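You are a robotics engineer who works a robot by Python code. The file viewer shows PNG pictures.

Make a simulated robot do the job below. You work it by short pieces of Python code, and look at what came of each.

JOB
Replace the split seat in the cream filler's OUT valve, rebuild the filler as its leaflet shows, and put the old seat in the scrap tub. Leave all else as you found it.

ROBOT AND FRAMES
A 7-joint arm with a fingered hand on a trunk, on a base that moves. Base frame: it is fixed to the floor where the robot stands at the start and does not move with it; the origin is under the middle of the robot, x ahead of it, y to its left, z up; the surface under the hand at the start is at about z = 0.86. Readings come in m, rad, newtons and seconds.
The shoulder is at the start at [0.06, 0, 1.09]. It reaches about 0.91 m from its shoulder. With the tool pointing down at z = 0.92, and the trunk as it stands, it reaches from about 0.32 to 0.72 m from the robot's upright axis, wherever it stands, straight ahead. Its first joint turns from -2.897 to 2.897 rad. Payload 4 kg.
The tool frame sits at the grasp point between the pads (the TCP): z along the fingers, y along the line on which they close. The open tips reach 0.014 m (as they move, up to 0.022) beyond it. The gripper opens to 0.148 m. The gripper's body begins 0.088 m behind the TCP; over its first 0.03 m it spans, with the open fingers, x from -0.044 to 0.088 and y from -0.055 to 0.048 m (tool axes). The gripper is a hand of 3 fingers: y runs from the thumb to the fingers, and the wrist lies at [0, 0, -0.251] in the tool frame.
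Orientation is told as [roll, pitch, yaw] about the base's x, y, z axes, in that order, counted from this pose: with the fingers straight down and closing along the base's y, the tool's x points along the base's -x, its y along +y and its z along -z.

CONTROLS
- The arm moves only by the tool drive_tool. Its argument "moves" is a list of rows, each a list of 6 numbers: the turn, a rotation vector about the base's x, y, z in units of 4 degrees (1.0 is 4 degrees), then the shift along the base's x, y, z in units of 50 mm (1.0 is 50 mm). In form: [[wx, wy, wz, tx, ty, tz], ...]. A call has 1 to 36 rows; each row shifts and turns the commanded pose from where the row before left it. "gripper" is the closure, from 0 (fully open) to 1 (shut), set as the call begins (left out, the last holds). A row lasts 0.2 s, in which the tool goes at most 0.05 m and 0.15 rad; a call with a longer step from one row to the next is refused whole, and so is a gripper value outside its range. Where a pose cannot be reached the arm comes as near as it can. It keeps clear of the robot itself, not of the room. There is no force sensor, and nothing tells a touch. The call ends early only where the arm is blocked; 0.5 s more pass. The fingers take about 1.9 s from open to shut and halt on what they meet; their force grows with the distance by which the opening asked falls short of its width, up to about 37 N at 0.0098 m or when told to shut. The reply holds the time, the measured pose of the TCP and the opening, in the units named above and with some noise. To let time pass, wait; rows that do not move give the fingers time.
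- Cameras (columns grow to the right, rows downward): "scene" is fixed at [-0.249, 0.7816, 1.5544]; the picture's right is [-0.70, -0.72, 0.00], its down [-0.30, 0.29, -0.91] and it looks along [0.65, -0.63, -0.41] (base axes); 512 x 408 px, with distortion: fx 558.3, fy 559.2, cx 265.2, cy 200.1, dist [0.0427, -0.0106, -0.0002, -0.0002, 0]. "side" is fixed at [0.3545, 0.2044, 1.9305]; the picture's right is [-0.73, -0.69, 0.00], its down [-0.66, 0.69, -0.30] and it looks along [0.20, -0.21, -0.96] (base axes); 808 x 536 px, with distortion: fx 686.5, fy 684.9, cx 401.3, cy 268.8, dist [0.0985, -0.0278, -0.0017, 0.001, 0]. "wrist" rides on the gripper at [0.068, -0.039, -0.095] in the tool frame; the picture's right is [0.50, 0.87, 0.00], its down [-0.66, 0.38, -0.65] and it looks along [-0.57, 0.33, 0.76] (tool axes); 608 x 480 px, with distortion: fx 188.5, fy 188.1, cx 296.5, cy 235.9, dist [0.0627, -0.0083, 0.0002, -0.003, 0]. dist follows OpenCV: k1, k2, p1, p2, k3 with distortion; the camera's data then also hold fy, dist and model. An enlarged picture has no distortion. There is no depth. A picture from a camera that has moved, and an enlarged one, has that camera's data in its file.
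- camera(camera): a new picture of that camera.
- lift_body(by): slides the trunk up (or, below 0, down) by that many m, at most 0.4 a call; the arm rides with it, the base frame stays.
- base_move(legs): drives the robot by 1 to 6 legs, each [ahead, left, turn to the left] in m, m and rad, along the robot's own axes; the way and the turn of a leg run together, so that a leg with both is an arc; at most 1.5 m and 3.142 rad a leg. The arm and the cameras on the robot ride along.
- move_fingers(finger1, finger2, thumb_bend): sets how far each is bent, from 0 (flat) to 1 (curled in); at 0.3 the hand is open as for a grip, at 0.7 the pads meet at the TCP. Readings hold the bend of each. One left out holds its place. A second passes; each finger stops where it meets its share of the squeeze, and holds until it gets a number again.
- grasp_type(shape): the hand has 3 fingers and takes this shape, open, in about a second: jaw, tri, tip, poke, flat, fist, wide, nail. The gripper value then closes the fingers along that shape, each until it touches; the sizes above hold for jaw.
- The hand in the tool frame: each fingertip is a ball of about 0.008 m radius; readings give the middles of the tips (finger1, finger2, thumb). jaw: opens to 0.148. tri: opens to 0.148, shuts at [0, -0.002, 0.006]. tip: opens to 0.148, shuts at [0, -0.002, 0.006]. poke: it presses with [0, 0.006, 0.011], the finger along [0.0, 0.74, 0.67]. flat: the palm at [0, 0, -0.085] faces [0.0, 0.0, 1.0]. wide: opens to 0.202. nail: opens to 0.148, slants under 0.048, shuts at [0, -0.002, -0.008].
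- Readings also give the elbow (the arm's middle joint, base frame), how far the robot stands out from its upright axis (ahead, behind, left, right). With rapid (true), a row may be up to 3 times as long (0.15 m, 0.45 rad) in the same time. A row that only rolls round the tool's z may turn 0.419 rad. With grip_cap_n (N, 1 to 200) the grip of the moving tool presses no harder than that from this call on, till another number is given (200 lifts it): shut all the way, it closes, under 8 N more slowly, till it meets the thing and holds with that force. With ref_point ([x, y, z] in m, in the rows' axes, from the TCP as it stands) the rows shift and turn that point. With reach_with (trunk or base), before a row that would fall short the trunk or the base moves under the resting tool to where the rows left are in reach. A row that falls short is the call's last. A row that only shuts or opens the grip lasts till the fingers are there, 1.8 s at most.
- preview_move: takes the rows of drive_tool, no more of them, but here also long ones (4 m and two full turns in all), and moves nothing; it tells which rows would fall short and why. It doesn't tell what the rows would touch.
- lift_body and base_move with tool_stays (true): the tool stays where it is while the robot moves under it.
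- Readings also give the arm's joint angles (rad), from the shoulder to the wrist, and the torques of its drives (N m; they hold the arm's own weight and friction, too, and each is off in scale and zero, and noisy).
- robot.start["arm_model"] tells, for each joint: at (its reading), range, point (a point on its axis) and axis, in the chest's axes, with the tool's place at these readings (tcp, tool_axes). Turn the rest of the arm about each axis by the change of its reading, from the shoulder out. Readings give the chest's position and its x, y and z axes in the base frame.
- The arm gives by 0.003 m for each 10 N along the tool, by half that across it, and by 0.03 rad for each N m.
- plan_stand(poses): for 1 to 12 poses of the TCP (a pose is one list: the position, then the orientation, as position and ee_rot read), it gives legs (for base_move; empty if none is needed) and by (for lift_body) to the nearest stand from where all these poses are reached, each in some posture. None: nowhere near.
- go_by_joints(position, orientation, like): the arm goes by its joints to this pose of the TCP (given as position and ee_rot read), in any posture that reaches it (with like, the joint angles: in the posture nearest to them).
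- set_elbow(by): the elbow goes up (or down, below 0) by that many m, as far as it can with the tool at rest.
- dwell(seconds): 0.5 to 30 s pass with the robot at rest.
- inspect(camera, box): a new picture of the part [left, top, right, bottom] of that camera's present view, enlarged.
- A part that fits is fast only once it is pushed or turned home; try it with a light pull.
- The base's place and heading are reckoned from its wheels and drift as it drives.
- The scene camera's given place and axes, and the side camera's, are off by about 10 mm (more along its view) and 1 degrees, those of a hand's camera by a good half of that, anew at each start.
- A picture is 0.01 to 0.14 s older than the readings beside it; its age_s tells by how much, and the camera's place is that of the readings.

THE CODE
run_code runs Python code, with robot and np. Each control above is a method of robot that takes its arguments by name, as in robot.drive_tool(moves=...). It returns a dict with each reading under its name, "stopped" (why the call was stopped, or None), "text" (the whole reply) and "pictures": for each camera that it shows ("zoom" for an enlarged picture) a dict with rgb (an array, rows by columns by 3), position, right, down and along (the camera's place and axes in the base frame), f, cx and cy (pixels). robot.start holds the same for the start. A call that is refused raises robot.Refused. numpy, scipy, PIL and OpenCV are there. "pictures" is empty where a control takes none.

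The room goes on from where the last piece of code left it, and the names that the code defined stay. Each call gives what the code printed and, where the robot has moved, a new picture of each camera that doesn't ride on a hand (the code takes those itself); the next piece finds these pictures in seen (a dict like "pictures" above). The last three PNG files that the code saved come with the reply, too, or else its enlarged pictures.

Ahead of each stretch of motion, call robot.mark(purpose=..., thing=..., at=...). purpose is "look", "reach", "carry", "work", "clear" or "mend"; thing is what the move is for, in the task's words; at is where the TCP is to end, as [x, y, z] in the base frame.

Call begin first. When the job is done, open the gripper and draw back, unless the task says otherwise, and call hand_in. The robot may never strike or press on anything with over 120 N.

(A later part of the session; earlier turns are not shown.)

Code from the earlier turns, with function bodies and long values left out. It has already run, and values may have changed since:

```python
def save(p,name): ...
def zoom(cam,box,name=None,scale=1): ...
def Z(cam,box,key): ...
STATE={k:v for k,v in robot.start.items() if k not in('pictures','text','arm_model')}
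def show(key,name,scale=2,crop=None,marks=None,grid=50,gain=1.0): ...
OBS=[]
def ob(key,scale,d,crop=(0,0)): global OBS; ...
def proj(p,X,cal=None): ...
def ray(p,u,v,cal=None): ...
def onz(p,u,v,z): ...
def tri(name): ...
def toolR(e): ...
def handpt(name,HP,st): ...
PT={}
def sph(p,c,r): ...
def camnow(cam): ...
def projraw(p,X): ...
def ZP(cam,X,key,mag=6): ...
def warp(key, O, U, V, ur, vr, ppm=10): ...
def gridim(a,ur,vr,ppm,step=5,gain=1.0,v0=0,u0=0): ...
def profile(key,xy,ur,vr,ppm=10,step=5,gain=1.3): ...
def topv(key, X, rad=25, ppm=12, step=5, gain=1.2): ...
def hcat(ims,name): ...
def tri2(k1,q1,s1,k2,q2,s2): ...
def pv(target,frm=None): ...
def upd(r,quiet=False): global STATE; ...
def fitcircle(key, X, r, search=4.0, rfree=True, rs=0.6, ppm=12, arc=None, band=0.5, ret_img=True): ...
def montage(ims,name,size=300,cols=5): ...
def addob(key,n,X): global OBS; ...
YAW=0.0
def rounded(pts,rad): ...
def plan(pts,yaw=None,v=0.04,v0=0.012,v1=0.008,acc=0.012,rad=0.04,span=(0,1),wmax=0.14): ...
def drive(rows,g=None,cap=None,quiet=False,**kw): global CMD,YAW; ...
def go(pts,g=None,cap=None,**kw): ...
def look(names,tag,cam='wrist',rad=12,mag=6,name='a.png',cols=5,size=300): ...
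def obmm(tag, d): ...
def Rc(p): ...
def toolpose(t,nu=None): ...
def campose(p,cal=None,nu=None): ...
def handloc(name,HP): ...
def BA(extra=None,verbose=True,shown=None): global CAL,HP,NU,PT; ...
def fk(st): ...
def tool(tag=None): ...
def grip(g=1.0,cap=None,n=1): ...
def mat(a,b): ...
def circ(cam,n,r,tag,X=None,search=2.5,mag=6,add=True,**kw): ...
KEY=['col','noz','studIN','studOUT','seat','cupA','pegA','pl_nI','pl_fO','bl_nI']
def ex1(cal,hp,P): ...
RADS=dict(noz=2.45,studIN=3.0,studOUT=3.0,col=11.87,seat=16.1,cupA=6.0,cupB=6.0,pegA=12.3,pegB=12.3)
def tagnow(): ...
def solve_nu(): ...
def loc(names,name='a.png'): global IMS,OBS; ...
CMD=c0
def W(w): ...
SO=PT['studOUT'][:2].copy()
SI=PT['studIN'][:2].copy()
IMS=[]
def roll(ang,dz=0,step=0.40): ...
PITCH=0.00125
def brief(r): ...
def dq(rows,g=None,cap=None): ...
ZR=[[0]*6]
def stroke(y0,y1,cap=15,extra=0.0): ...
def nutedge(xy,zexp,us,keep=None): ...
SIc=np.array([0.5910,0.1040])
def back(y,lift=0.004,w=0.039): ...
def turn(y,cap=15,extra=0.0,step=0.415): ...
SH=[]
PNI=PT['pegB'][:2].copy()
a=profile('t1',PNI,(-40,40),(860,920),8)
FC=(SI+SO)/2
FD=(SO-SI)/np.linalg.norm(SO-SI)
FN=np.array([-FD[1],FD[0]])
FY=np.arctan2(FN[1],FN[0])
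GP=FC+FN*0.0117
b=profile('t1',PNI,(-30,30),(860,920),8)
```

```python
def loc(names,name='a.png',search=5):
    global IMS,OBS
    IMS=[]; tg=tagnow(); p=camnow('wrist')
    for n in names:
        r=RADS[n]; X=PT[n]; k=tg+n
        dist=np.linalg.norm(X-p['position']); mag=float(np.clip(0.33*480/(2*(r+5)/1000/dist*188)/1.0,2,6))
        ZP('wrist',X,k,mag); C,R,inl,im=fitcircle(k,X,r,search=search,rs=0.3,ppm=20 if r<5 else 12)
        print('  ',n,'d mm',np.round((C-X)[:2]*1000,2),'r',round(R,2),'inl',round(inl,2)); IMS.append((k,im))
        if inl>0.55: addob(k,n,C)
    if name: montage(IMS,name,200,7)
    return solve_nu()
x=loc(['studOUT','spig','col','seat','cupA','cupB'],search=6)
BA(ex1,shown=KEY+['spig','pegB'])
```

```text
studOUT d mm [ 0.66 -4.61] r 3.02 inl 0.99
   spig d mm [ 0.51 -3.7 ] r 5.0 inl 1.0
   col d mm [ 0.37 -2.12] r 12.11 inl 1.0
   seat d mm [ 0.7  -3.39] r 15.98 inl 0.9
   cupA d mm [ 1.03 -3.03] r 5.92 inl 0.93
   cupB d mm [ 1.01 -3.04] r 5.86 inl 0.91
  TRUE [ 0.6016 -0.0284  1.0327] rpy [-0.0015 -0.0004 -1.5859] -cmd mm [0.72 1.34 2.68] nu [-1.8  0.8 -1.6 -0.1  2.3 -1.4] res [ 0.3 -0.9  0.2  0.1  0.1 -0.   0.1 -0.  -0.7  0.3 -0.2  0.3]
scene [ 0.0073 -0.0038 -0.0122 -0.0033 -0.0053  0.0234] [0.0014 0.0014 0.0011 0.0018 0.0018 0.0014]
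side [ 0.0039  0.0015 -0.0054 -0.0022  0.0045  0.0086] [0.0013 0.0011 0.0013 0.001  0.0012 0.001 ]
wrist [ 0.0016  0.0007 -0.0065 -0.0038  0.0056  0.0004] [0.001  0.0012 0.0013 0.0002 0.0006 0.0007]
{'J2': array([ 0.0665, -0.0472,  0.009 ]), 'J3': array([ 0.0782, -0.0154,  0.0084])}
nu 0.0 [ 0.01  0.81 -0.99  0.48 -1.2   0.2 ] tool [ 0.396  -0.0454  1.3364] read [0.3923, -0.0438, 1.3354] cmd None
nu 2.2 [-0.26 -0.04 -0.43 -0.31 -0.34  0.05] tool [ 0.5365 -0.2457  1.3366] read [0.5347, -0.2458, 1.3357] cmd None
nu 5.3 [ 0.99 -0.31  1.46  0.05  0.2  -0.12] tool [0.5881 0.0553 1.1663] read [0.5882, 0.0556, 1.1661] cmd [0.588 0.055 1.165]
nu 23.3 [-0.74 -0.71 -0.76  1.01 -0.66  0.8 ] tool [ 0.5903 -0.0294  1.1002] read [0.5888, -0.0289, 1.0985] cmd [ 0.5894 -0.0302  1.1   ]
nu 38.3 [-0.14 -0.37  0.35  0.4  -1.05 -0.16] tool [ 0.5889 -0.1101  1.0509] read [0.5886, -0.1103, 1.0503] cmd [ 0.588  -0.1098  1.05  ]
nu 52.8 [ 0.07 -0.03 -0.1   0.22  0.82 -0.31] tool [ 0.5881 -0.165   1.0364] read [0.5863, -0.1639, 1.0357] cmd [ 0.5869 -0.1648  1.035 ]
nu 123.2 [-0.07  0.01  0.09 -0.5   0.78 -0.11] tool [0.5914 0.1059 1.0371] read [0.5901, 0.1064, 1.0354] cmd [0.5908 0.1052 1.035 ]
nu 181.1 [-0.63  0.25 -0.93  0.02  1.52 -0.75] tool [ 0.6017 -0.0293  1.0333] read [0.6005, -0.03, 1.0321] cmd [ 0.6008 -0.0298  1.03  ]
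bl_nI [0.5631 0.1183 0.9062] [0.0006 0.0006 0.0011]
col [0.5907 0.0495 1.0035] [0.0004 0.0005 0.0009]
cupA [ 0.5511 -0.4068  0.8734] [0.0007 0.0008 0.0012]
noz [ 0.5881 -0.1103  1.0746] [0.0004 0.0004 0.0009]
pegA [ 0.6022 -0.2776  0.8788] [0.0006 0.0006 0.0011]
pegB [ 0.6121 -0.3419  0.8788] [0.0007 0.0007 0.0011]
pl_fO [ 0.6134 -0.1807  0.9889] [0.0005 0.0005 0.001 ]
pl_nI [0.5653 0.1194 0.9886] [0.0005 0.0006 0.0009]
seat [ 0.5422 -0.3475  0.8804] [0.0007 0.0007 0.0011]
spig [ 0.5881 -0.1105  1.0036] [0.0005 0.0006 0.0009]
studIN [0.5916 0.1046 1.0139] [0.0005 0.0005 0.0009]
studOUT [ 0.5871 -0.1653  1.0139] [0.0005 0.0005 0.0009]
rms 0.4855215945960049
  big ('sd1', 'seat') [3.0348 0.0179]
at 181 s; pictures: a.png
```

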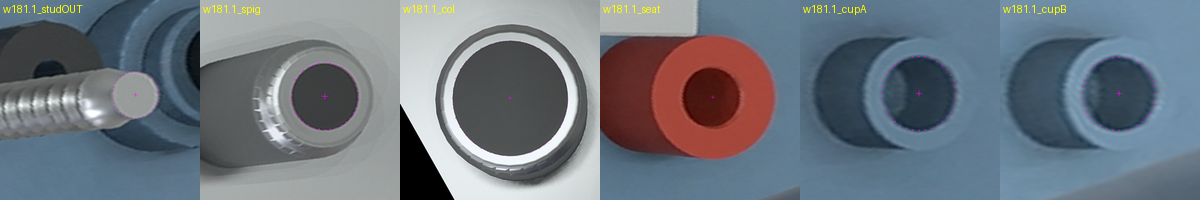

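```python
SO=PT['studOUT'][:2].copy(); SI=PT['studIN'][:2].copy(); FC=(SI+SO)/2; FD=(SO-SI)/np.linalg.norm(SO-SI); FN=np.array([-FD[1],FD[0]])
GP=FC+FN*0.0117
def off():
    return toolpose(STATE['time_s'])[1]-CMD
o=off(); GPc=GP-o[:2]*[1,0.7]; print(GP,o)
robot.mark(purpose='reach',thing='top plate',at=[*GP,0.9895])
go([[*GPc,0.9895-0.003]],v=0.016,v0=0.008,v1=0.005); tool()
grip(1.0,30); tool()
x=loc(['studOUT','spig','col'])
ZP('scene',[*FC,0.99],'t1',4); show('t1','b.png',2.5)
Z('wrist',[150,60,450,300],'t2'); show('t2','c.png',2)
```

```text
[ 0.601  -0.0305] [0.0009 0.0005 0.0033]
t 182.3 pos [0.5996, -0.0302, 0.988] rot [-0.001, 0.0, -1.586] w 0.0931 stopped None
  tips [[0.0469, 0.0266, 0.0057], [-0.0471, 0.0272, 0.0061], [-0.0003, -0.0542, 0.0067]] bend [0.45, 0.45, 0.45]
  q [0.33, 0.508, 0.949, 1.838, -0.475, 1.044, 0.822] tq [0.65, -11.6, 3.51, -4.08, 0.05, -0.12, -0.06] chest [0.1396, -0.2007, 1.0902]
  cmd [ 0.6002 -0.0309  0.9865] -1.587 err mm [-0.6  0.7  1.5]
  tool(cam) [ 0.6    -0.0304  0.9886] rpy [-0.001   0.0018 -1.5863] -cmd mm [-0.2  0.5  2.1] tips mid [-0.2 -0.1  6.2] radii [53.9 54.4 54.2]
t 183.8 pos [0.6001, -0.03, 0.9883] rot [-0.001, 0.0, -1.588] w 0.0731 stopped None
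  tips [[0.0358, 0.0206, 0.0061], [-0.0395, 0.0231, 0.0063], [0.0004, -0.0479, 0.0055]] bend [0.52, 0.5, 0.49]
  q [0.33, 0.508, 0.949, 1.838, -0.475, 1.044, 0.822] tq [-0.24, -10.95, 3.29, -4.24, -0.03, 0.32, -0.03] chest [0.1398, -0.2007, 1.0902]
  cmd [ 0.6002 -0.0309  0.9865] -1.587 err mm [-0.1  0.9  1.8]
  tool(cam) [ 0.6004 -0.0302  0.9889] rpy [-0.0001  0.0027 -1.5869] -cmd mm [0.2 0.7 2.4] tips mid [-1.1 -1.4  6. ] radii [41.3 45.8 47.9]
   studOUT d mm [-1.4   1.98] r 2.95 inl 1.0
   spig d mm [-1.24  1.1 ] r 4.9 inl 1.0
   col d mm [-0.94 -0.37] r 11.89 inl 1.0
  TRUE [ 0.6013 -0.0299  0.9896] rpy [-0.0002  0.0022 -1.5856] -cmd mm [1.13 0.98 3.15] nu [-0.5  0.1  1.2  0.9  0.2  0.7] res [ 0.3  0.3  0.1  0.1 -0.3 -0.3]
at 184 s; pictures: scene, side, a.png, b.png, c.png
```

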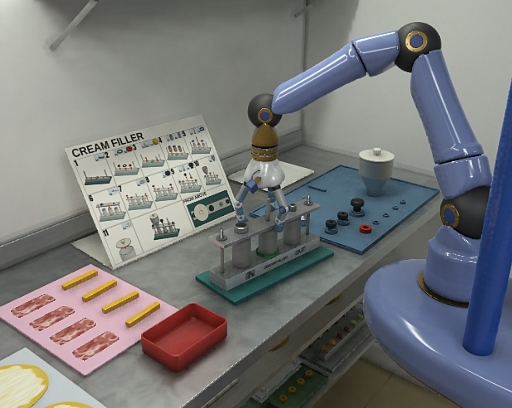

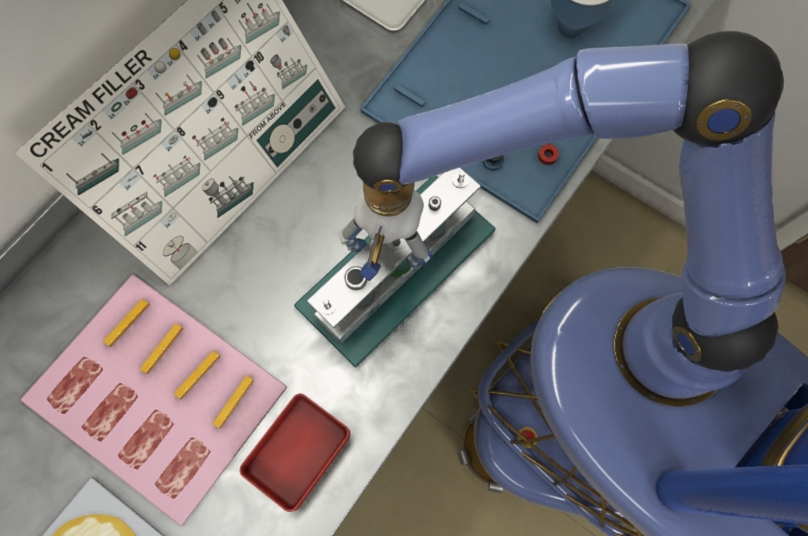

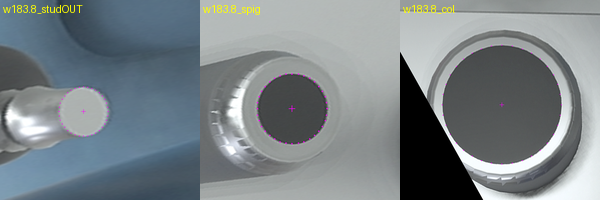

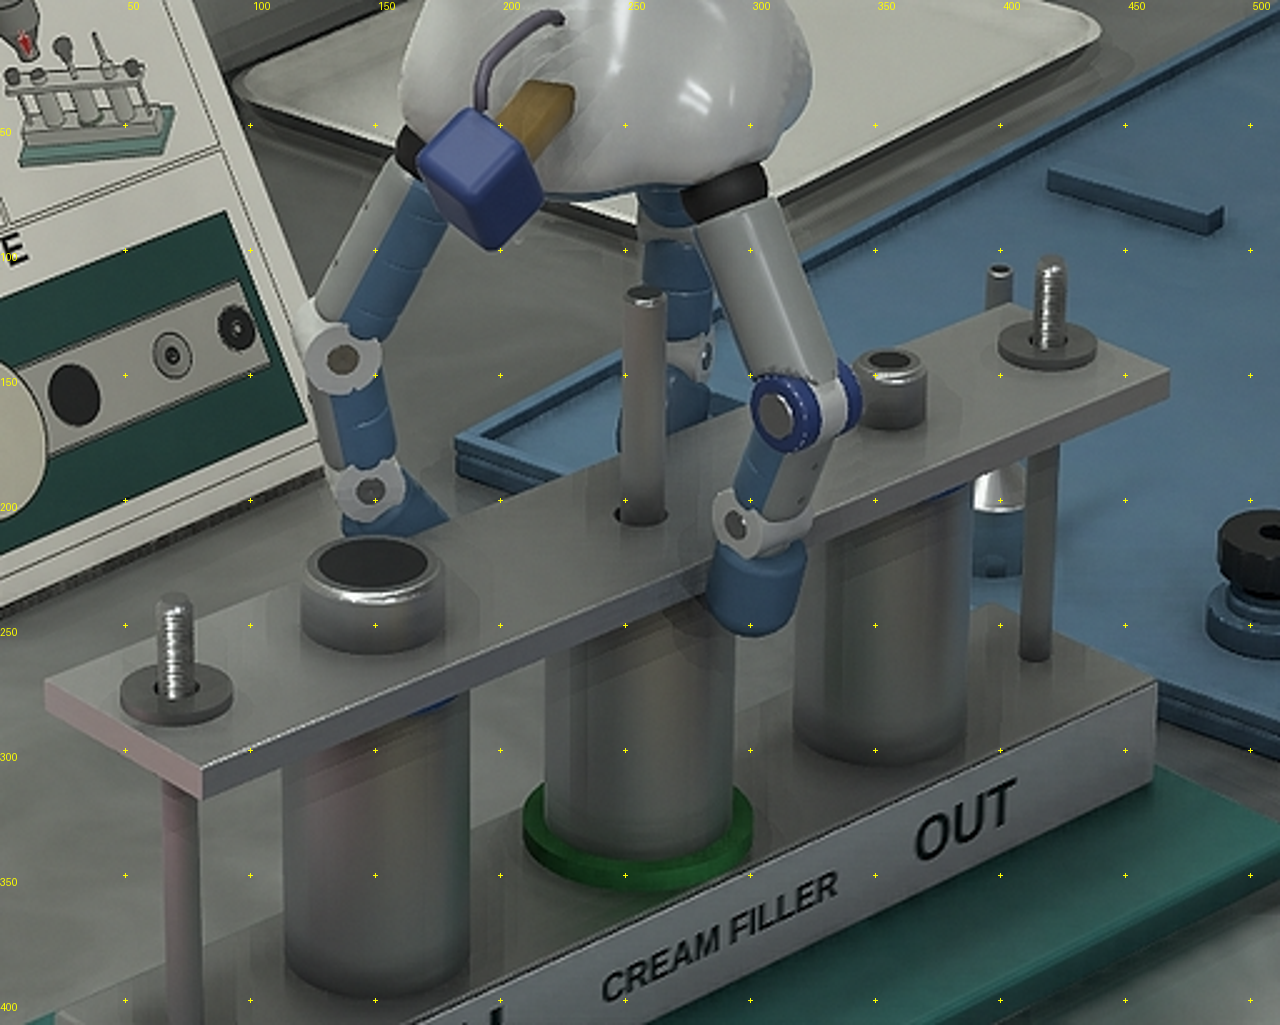

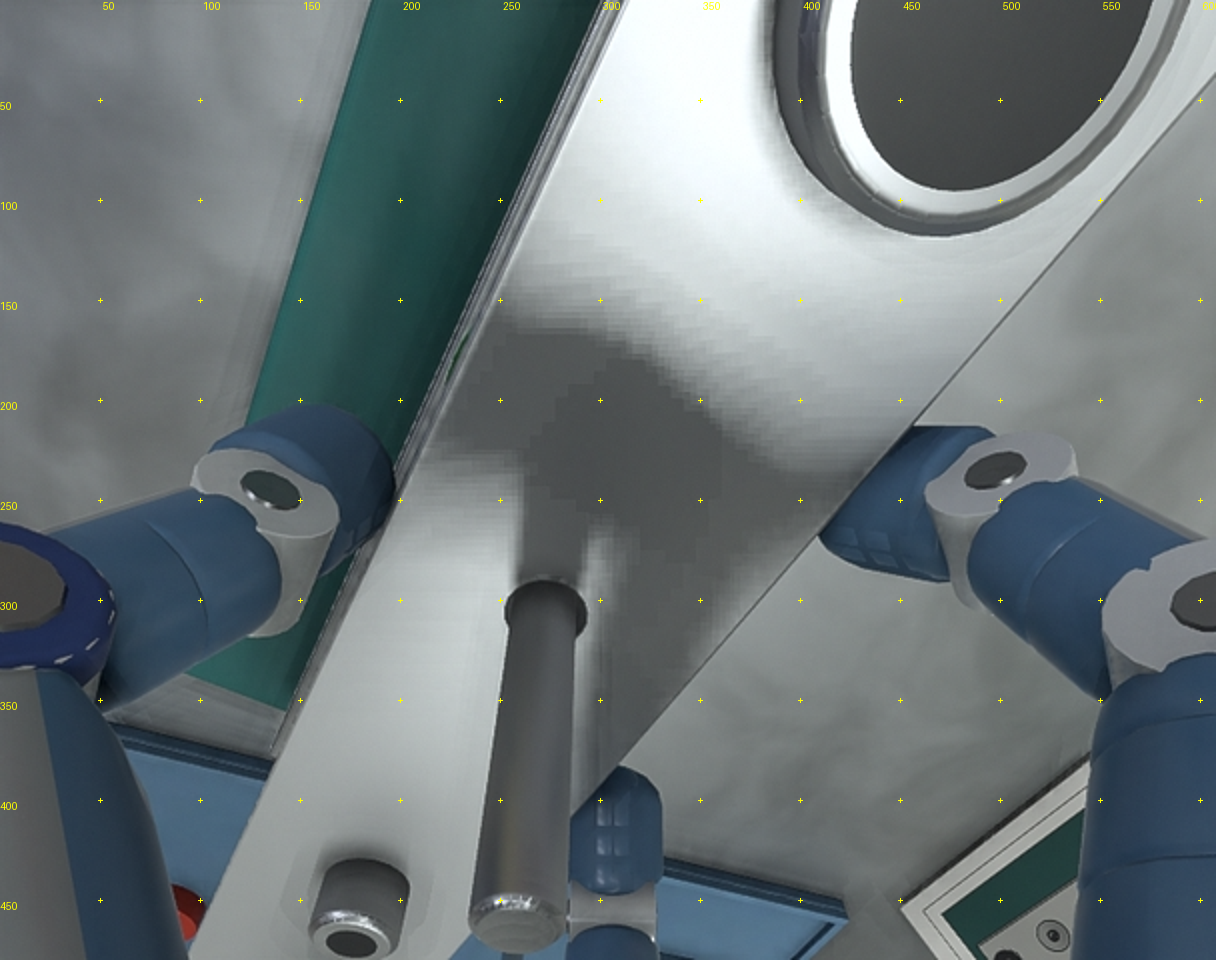

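```python
upd(robot.dwell(seconds=0.5)); tool()
robot.mark(purpose='carry',thing='top plate',at=[*GP,1.005])
go([[*GPc,1.0015]],v=0.004,v0=0.003,v1=0.004,acc=0.001); tool()
ZP('scene',[*FC,0.99],'t1',4); show('t1','b.png',2.5)
Z('wrist',[150,60,450,300],'t2'); show('t2','c.png',2)
```

```text
t 184.3 pos [0.6016, -0.029, 0.9889] rot [-0.001, 0.0, -1.588] w 0.0715 stopped None
  tips [[0.0328, 0.0205, 0.0074], [-0.0395, 0.0231, 0.0063], [0.0004, -0.0479, 0.0055]] bend [0.53, 0.5, 0.49]
  q [0.33, 0.508, 0.949, 1.836, -0.475, 1.044, 0.824] tq [0.14, -11.48, 3.26, -3.29, 0.15, 0.41, -0.13] chest [0.1398, -0.2006, 1.0902]
  tool(cam) [ 0.6026 -0.0293  0.9895] rpy [ 0.0017  0.003  -1.5869] -cmd mm [2.4 1.6 3. ] tips mid [-2.1 -1.4  6.4] radii [38.7 45.8 47.9]
t 185.6 pos [0.5978, -0.0294, 1.0044] rot [0.001, 0.0, -1.586] w 0.0258 stopped None
  tips [[0.0018, 0.0001, -0.0043], [-0.0064, 0.0046, -0.0043], [-0.0006, -0.0161, -0.0003]] bend [0.75, 0.74, 0.62]
  q [0.344, 0.482, 0.967, 1.817, -0.447, 1.079, 0.801] tq [1.35, -10.2, 1.13, -4.55, -0.8, 0.21, -0.05] chest [0.1392, -0.2003, 1.0903]
  cmd [ 0.6002 -0.0309  1.0015] -1.587 err mm [-2.4  1.5  2.9]
  tool(cam) [ 0.5987 -0.0294  1.0058] rpy [ 0.0004  0.0021 -1.5834] -cmd mm [-1.5  1.5  4.3] tips mid [-1.7 -3.8 -3. ] radii [ 1.8  7.9 16.1]
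at 186 s; pictures: scene, side, b.png, c.png
```

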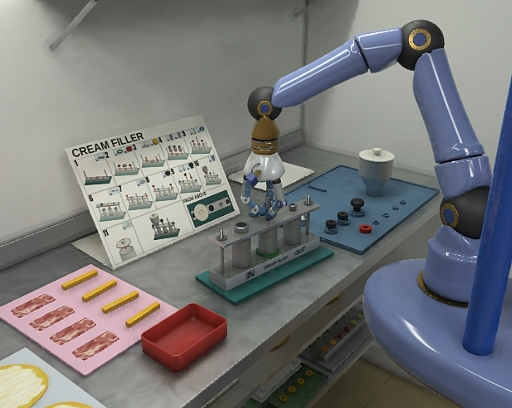

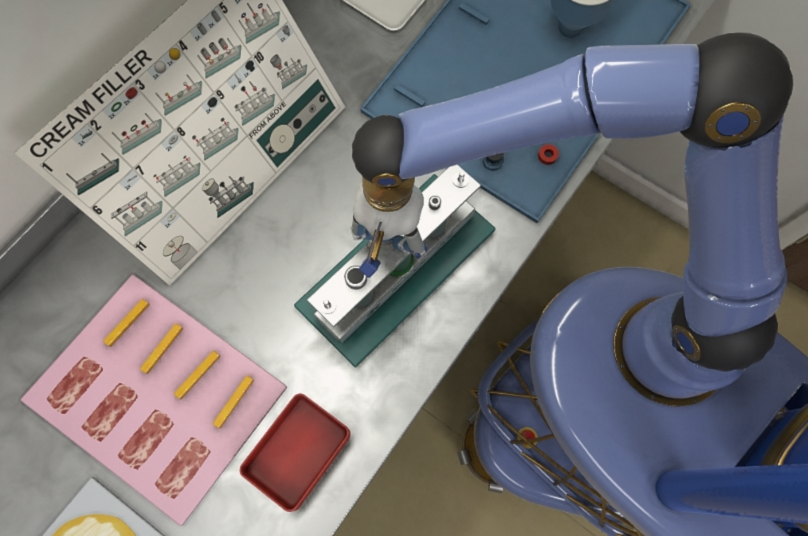

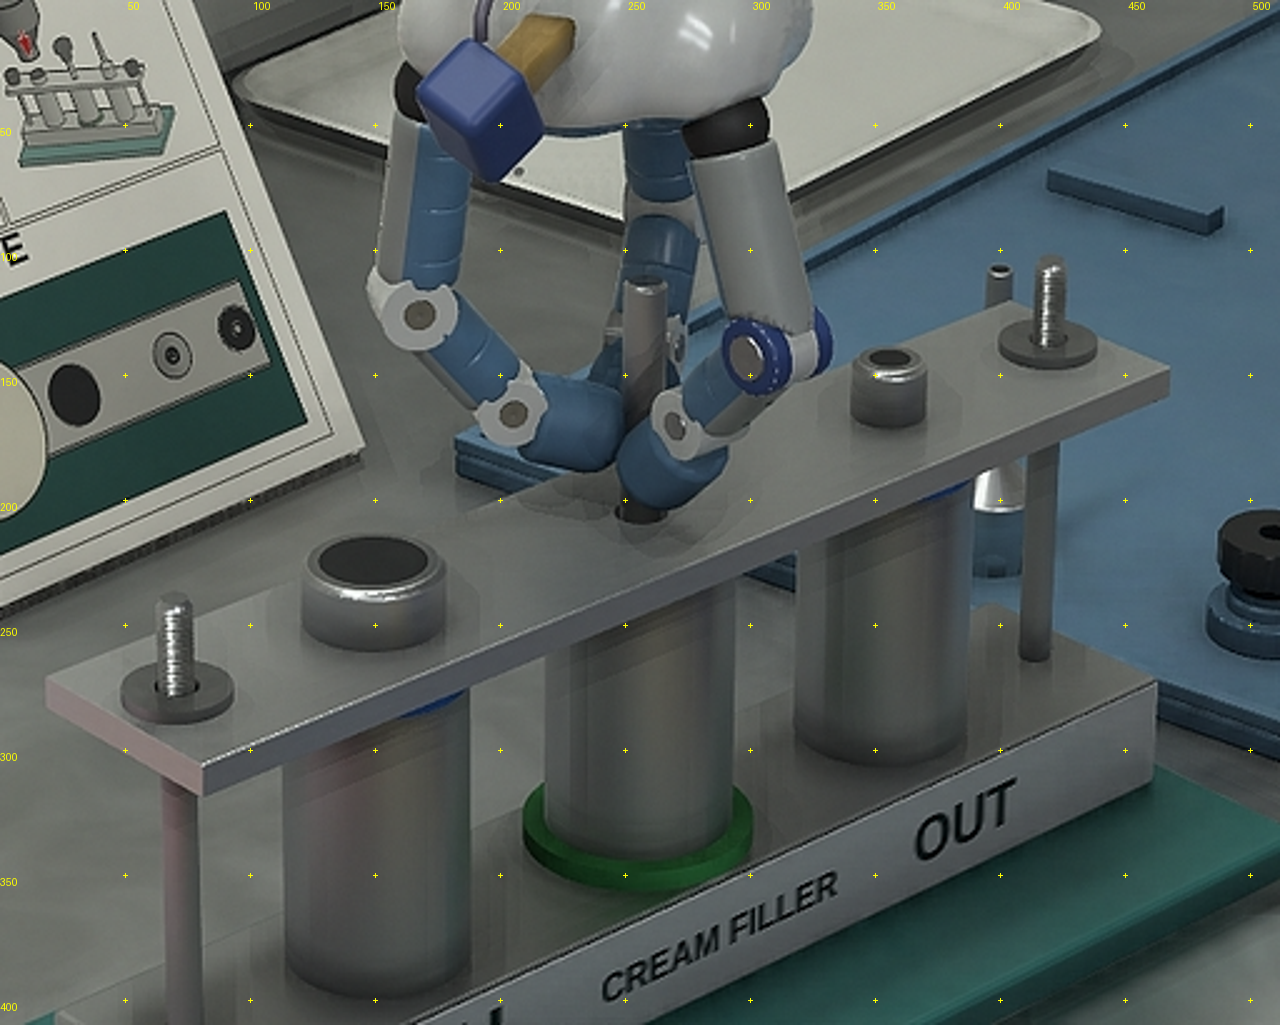

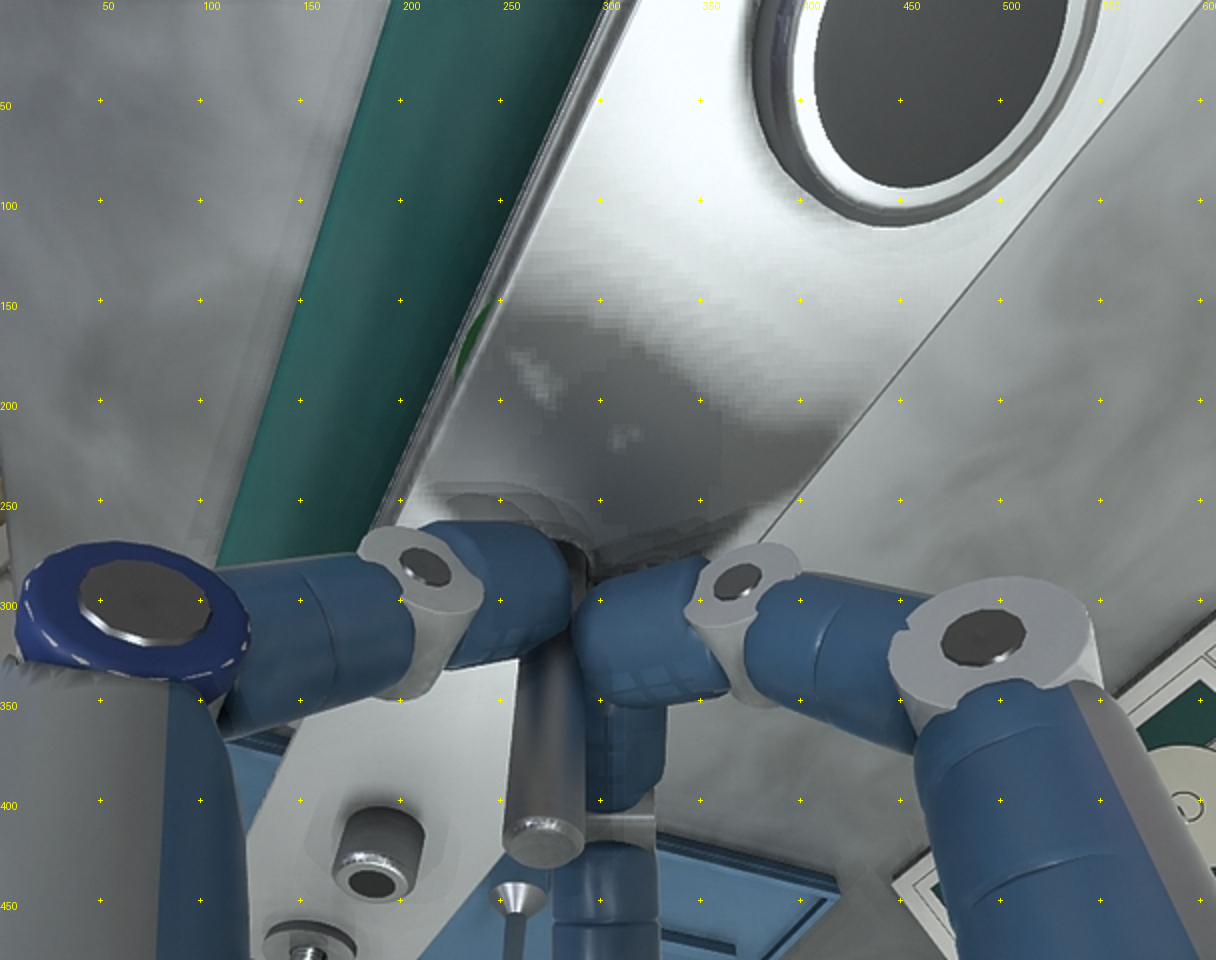

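```python
robot.mark(purpose='mend',thing='top plate (grip slipped)',at=[*GP,1.008])
drive(ZR+[[0,0,0,0,0,0.003/0.05]]+ZR,g=W(0.096)); tool()
B1=onz('sd1',337/1.8,453/1.8,0.8765); B2=onz('sd1',648/1.8,62/1.8,0.8765); print(B1,B2)
ZP('scene',B2,'t1'); ZP('side',B1,'t2'); ZP('wrist',B2,'t3')
show('t1','a.png',2.5,crop=(130,130,400,280)); show('t2','b.png',1.5)
ZP('scene',[*FC,0.99],'t4',4); show('t4','c.png',2.5)
```

```text
t 187.0 pos [0.6005, -0.0315, 1.0076] rot [-0.001, 0.0, -1.586] w 0.0973 stopped None
  tips [[0.0491, 0.0278, 0.006], [-0.0491, 0.0277, 0.0064], [0.0005, -0.056, 0.0058]] bend [0.44, 0.44, 0.44]
  q [0.346, 0.478, 0.967, 1.813, -0.443, 1.084, 0.796] tq [-0.37, -11.09, 3.09, -4.71, -0.04, -0.07, -0.07] chest [0.1396, -0.2007, 1.0902]
  cmd [ 0.6002 -0.0309  1.0045] -1.587 err mm [ 0.3 -0.6  3.1]
  tool(cam) [ 0.6016 -0.0307  1.0065] rpy [ 0.0006  0.0032 -1.5847] -cmd mm [1.5 0.2 2. ] tips mid [ 0.2 -0.2  6.1] radii [56.4 56.4 56. ]
[ 0.7871 -0.2686  0.8765] [ 0.8175 -0.4659  0.8765]
at 187 s; pictures: scene, side, a.png, b.png, c.png
```

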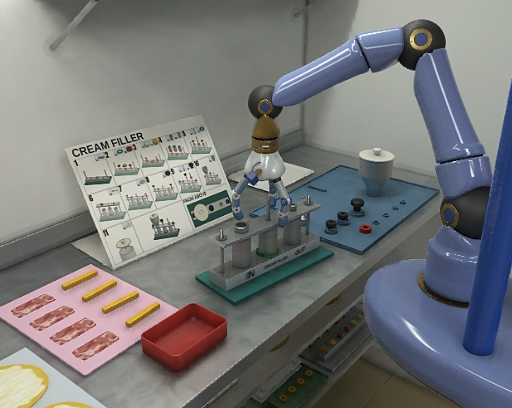

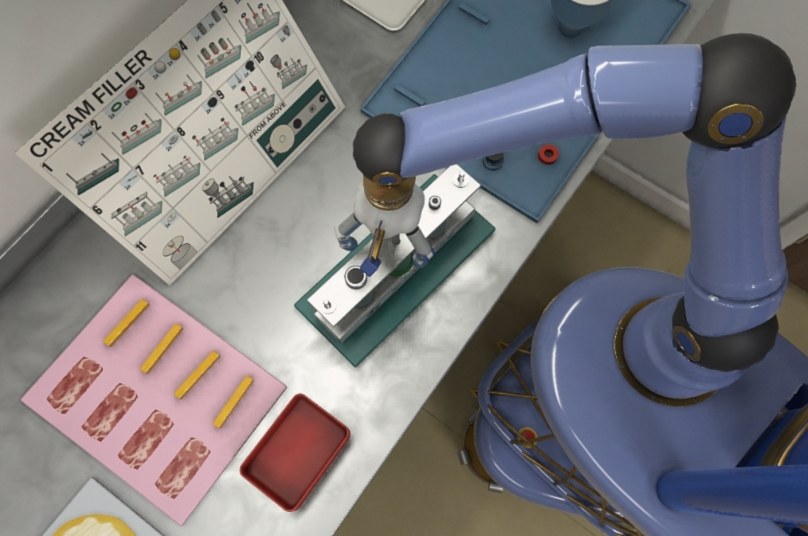

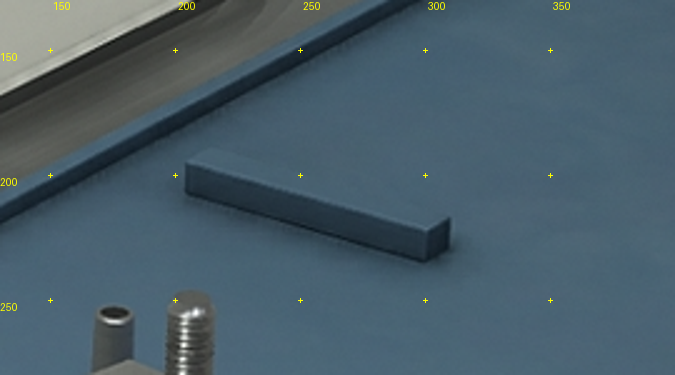

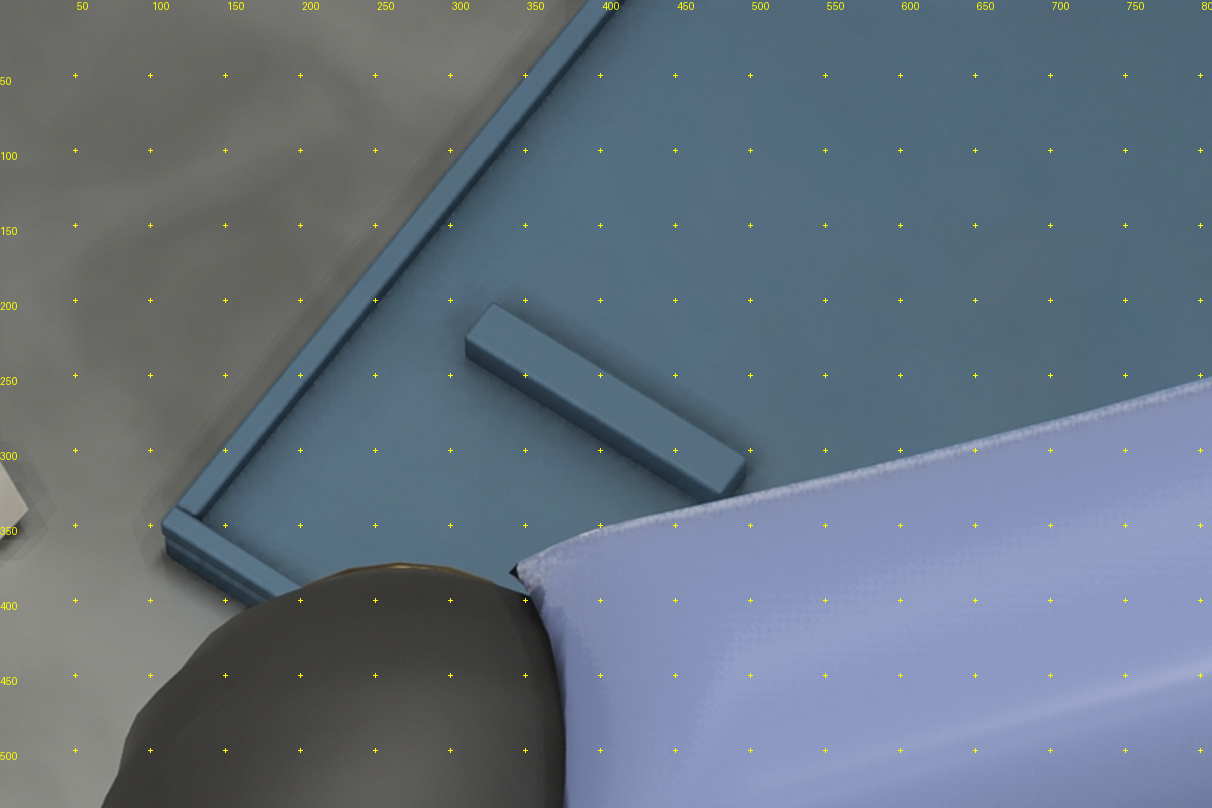

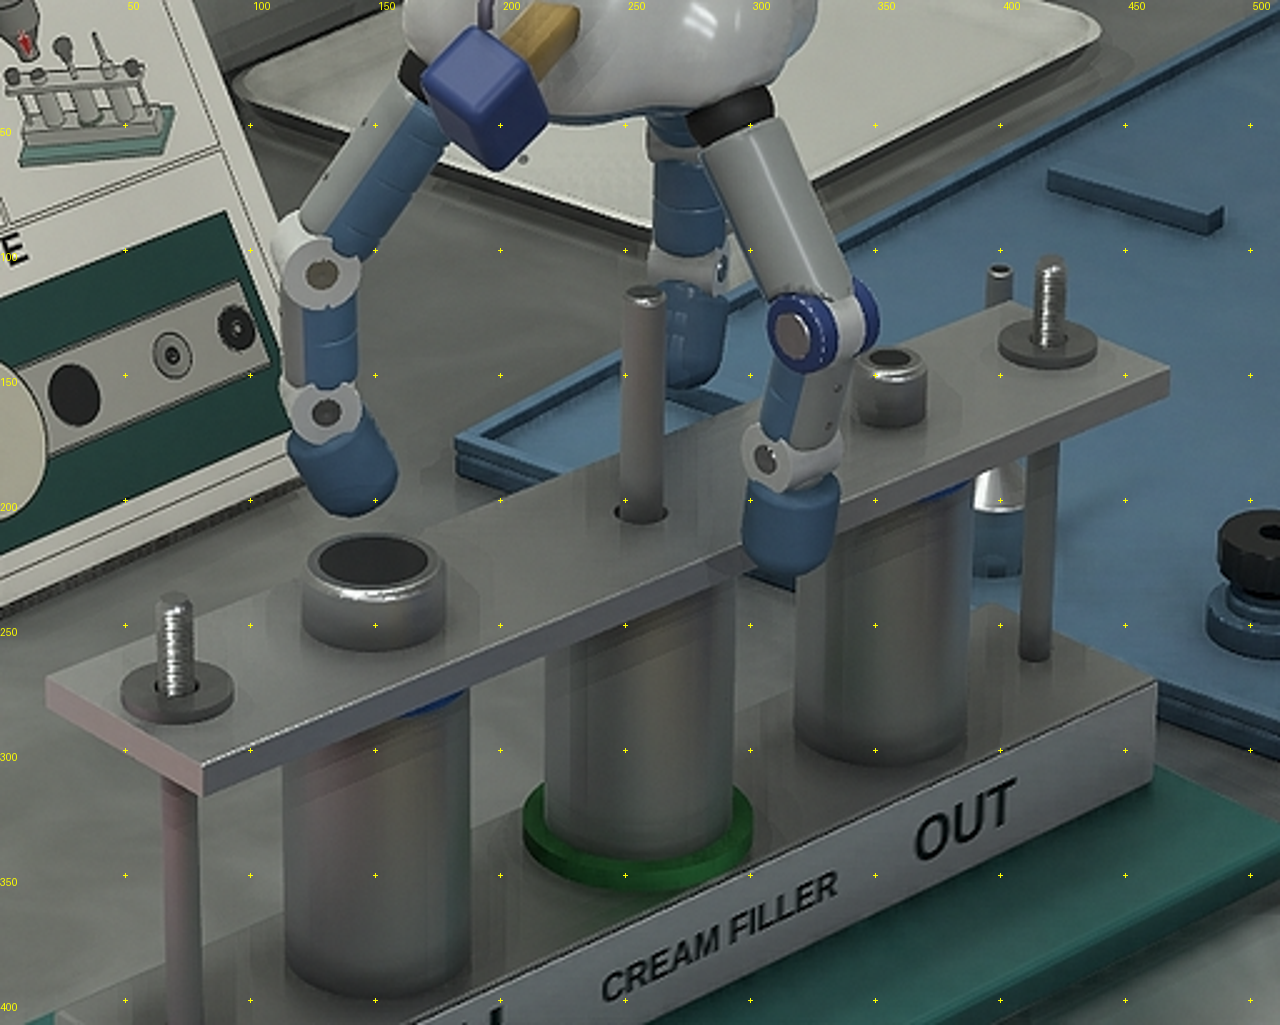

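```python
robot.mark(purpose='mend',thing='top plate (grip anew)',at=[*GP,0.988])
go([[*GPc,0.985]],v=0.01,v0=0.008,v1=0.005); tool()
grip(W(0.060),200); tool()
for i in range(2):
    upd(robot.dwell(seconds=0.5))
x=loc(['studOUT','spig','col'],search=3.5)
ZP('scene',[*FC,0.985],'t1',6); show('t1','b.png',2.5)
Z('wrist',[150,60,450,300],'t2'); show('t2','c.png',2)
```

```text
t 188.0 pos [0.6, -0.0316, 0.9871] rot [-0.001, 0.0, -1.586] w 0.0973 stopped None
  tips [[0.0491, 0.0278, 0.006], [-0.0491, 0.0277, 0.0064], [0.0005, -0.056, 0.0058]] bend [0.44, 0.44, 0.44]
  q [0.34, 0.513, 0.962, 1.841, -0.485, 1.044, 0.829] tq [0.69, -11.86, 3.5, -4.18, 0.02, -0.09, -0.1] chest [0.1396, -0.2007, 1.0901]
  cmd [ 0.6002 -0.0309  0.985 ] -1.587 err mm [-0.2 -0.7  2.1]
  tool(cam) [ 0.6001 -0.0314  0.9885] rpy [ 0.0011  0.0018 -1.5848] -cmd mm [-0.  -0.5  3.5] tips mid [ 0.2 -0.2  6.1] radii [56.4 56.4 56. ]
t 189.3 pos [0.5989, -0.0314, 0.9871] rot [-0.002, 0.0, -1.586] w 0.0568 stopped None
  tips [[0.0084, 0.0189, -0.0024], [-0.01, 0.019, -0.0023], [0.0009, -0.0446, 0.0067]] bend [0.69, 0.68, 0.5]
  q [0.34, 0.515, 0.962, 1.84, -0.485, 1.044, 0.829] tq [-0.16, -12.06, 3.85, -3.93, 0.13, 0.11, -0.03] chest [0.1398, -0.2007, 1.0901]
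  cmd [ 0.6002 -0.0309  0.985 ] -1.587 err mm [-1.3 -0.5  2.1]
  tool(cam) [ 0.6004 -0.0314  0.9885] rpy [ 0.      0.0018 -1.5852] -cmd mm [ 0.3 -0.5  3.5] tips mid [-0.2 -2.2  0.7] radii [20.7 21.5 44.6]
t 189.9 pos [0.6, -0.0311, 0.9877] rot [-0.001, 0.0, -1.586] w 0.0616 stopped None
  tips [[0.0231, 0.0217, 0.0042], [-0.0244, 0.0208, 0.004], [0.0009, -0.0446, 0.0067]] bend [0.58, 0.58, 0.51]
  q [0.34, 0.513, 0.963, 1.84, -0.483, 1.045, 0.827] tq [0.66, -11.23, 3.43, -3.88, -0.11, -0.23, -0.05] chest [0.1395, -0.2008, 1.0901]
t 190.4 pos [0.5999, -0.0311, 0.9873] rot [-0.002, 0.0, -1.586] w 0.0591 stopped None
  tips [[0.0155, 0.0206, 0.0009], [-0.016, 0.0213, 0.0016], [0.0009, -0.0446, 0.0067]] bend [0.63, 0.62, 0.51]
  q [0.34, 0.515, 0.962, 1.84, -0.483, 1.045, 0.827] tq [-0.24, -10.87, 3.24, -5.03, -0.15, -0.1, -0.09] chest [0.1395, -0.2007, 1.0901]
   studOUT d mm [-0.6  -1.36] r 3.0 inl 0.98
   spig d mm [-0.82 -1.89] r 4.98 inl 1.0
   col d mm [-0.82 -1.02] r 12.06 inl 0.92
Traceback (most recent call last):
  File "code50", line 7, in <module>
    x=loc(['studOUT','spig','col'],search=3.5)
  File "code46", line 12, in loc
    return solve_nu()
  File "code33", line 13, in solve_nu
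    R,x=toolpose(T); print('  TRUE',x,'rpy',Rot.from_matrix(R@R0.T).as_euler('xyz'),'-cmd mm',np.round((x-CMD)*1000,2),'nu',np.round(s.x*1000,1),'res',np.round(f(s.x)[6:],1))
        ~~~~~~~~^^^
  File "code18", line 15, in toolpose
    p=WP[t]; R=Rc(p)@MR.T; x=p['position']-R@MT; n=nu.get(t,np.zeros(6))
      ~~^^^
KeyError: 190.4
at 190 s; pictures: scene, side, a.png
```

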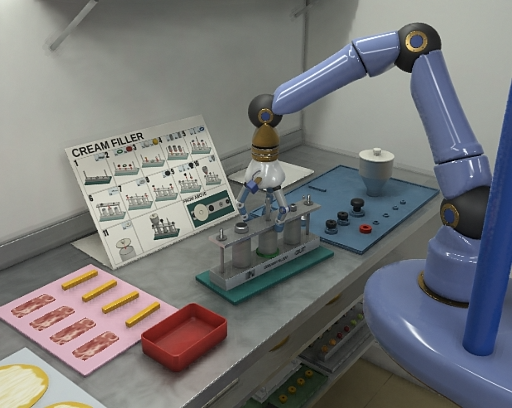

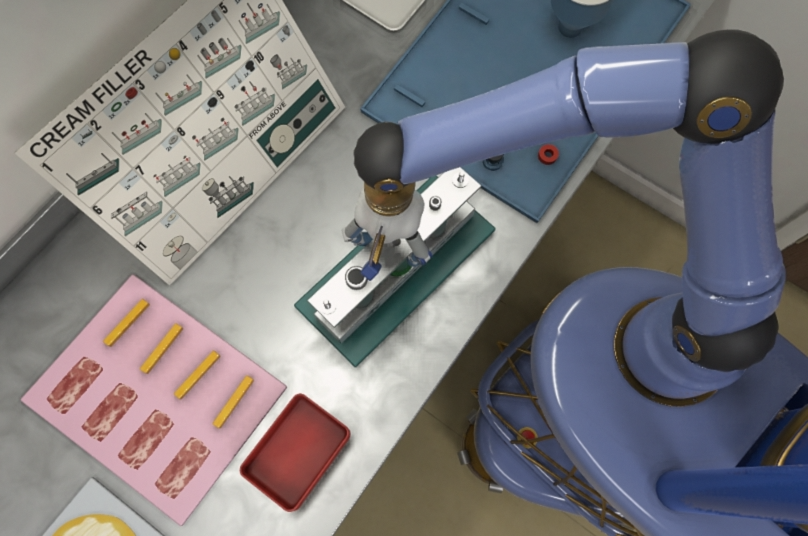

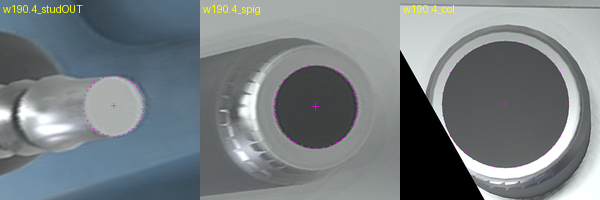

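```python
tool(); x=solve_nu()
ZP('scene',[*FC,0.995],'t1',6); show('t1','b.png',2.2)
Z('wrist',[150,100,450,340],'t2'); show('t2','c.png',2)
ZP('side',[*FC,0.99],'t3',6); show('t3','a.png',1.4)
```

```text
tool(cam) [ 0.6009 -0.0303  0.9886] rpy [-0.0003  0.0014 -1.5858] -cmd mm [0.7 0.6 3.6] tips mid [ 0.1 -0.9  3.1] radii [25.8 26.6 44.6]
  TRUE [ 0.6009 -0.0303  0.9886] rpy [-0.0003  0.0014 -1.5858] -cmd mm [0.7  0.61 3.57] nu [-0.5 -0.1 -0.7  0.9  1.1 -0.3] res [-1.   0.6  1.2 -0.8  0.1  0.1]
at 190 s; pictures: b.png, c.png, a.png
```

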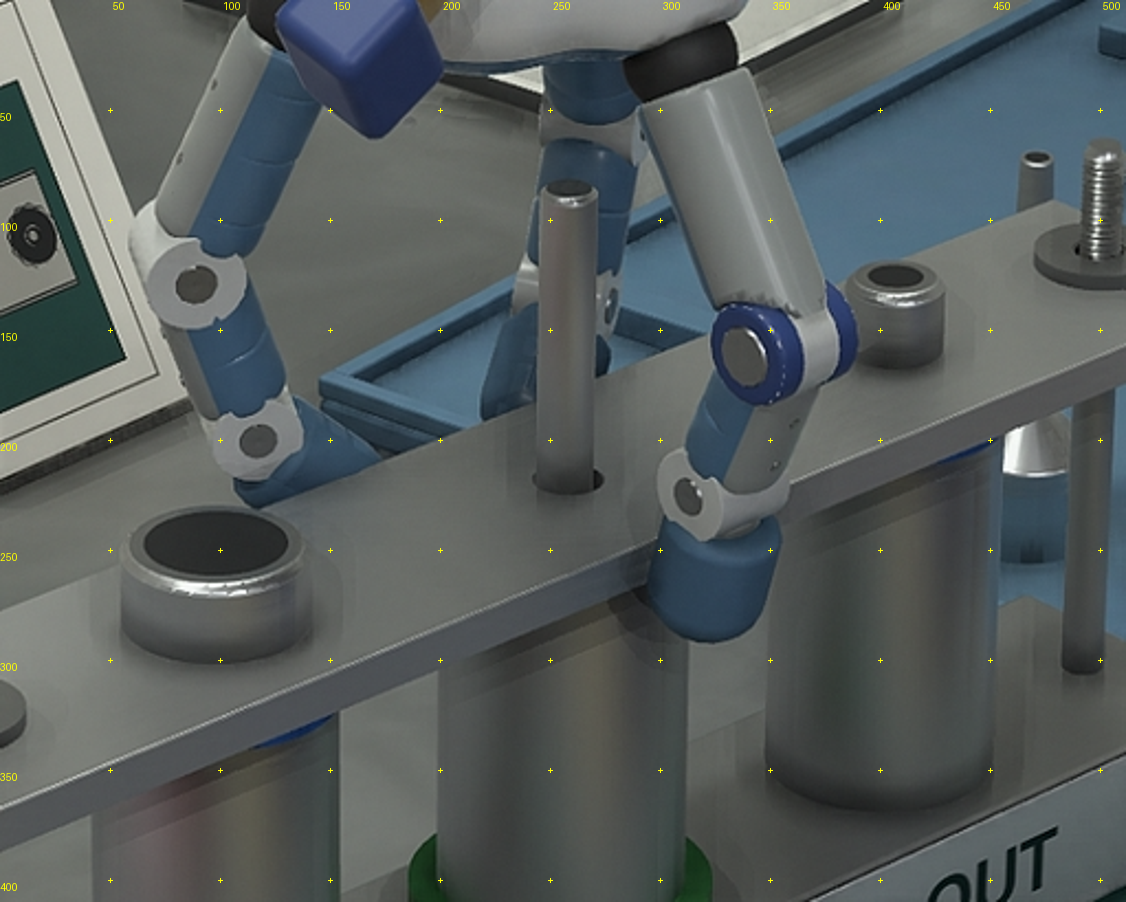

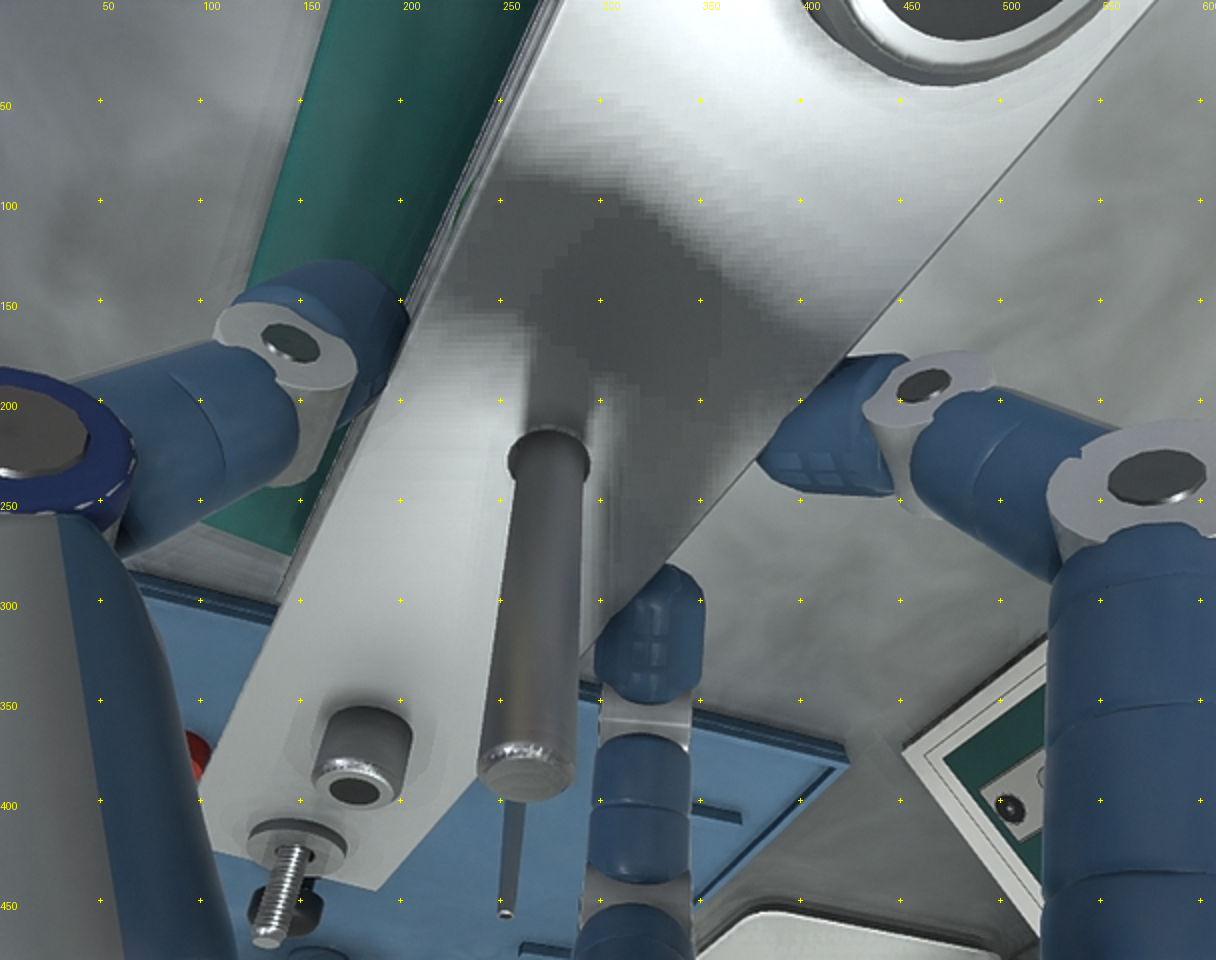

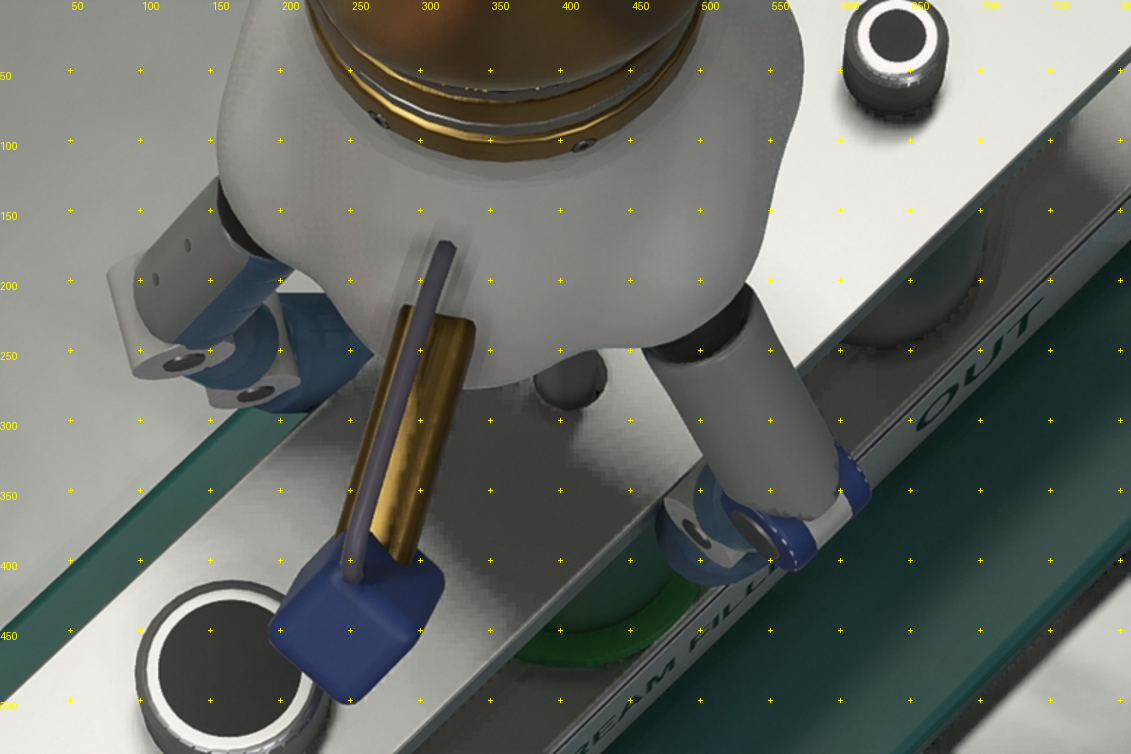

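```python
robot.mark(purpose='mend',thing='top plate (grip anew)',at=[*GP,0.988])
grip(W(0.088),18); tool()
upd(robot.move_fingers(finger1=0.555,finger2=0.555,thumb_bend=0.56)); tool()
upd(robot.dwell(seconds=0.5)); tool()
ZP('scene',[*FC,0.995],'t1',6); show('t1','b.png',2.2)
Z('wrist',[150,100,450,340],'t2'); show('t2','c.png',2)
```

```text
t 191.9 pos [0.6002, -0.0312, 0.9873] rot [-0.001, 0.0, -1.586] w 0.0886 stopped None
  tips [[0.0451, 0.0254, 0.0057], [-0.0447, 0.026, 0.0062], [-0.0002, -0.0523, 0.0066]] bend [0.46, 0.46, 0.46]
  q [0.34, 0.513, 0.962, 1.841, -0.485, 1.044, 0.829] tq [0.07, -11.33, 3.25, -4.55, -0.04, -0.03, -0.07] chest [0.1396, -0.2007, 1.0901]
  cmd [ 0.6002 -0.0309  0.985 ] -1.587 err mm [ 0.  -0.3  2.3]
  tool(cam) [ 0.6003 -0.0313  0.9888] rpy [ 0.0017  0.002  -1.5848] -cmd mm [ 0.2 -0.4  3.8] tips mid [ 0.1 -0.3  6.2] radii [51.8 51.7 52.3]
t 193.0 pos [0.5989, -0.0312, 0.9871] rot [-0.002, 0.0, -1.586] w 0.059 stopped None
  tips [[0.0351, 0.0228, 0.0075], [-0.0351, 0.0218, 0.0073], [0.0002, -0.0428, 0.0071]] bend [0.52, 0.52, 0.53]
  q [0.342, 0.513, 0.963, 1.841, -0.483, 1.045, 0.827] tq [0.8, -11.47, 2.78, -5.15, -0.47, -0.56, -0.11] chest [0.1392, -0.2007, 1.0901]
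  tool(cam) [ 0.5991 -0.0322  0.9884] rpy [-0.0011  0.0036 -1.5858] -cmd mm [-1.1 -1.3  3.4] tips mid [0.1 0.6 7.3] radii [41.9 41.3 42.8]
t 193.5 pos [0.5989, -0.0312, 0.9872] rot [-0.002, 0.0, -1.586] w 0.0589 stopped None
  tips [[0.0351, 0.0228, 0.0075], [-0.0353, 0.0219, 0.007], [0.0002, -0.0428, 0.0071]] bend [0.52, 0.52, 0.53]
  q [0.342, 0.513, 0.963, 1.841, -0.483, 1.045, 0.827] tq [0.77, -11.46, 2.9, -5.11, -0.52, -0.54, -0.05] chest [0.1392, -0.2007, 1.0901]
  tool(cam) [ 0.5992 -0.0322  0.9884] rpy [-0.0006  0.0038 -1.5853] -cmd mm [-1.  -1.3  3.4] tips mid [0.  0.6 7.2] radii [41.9 41.5 42.8]
at 194 s; pictures: scene, side, b.png, c.png
```

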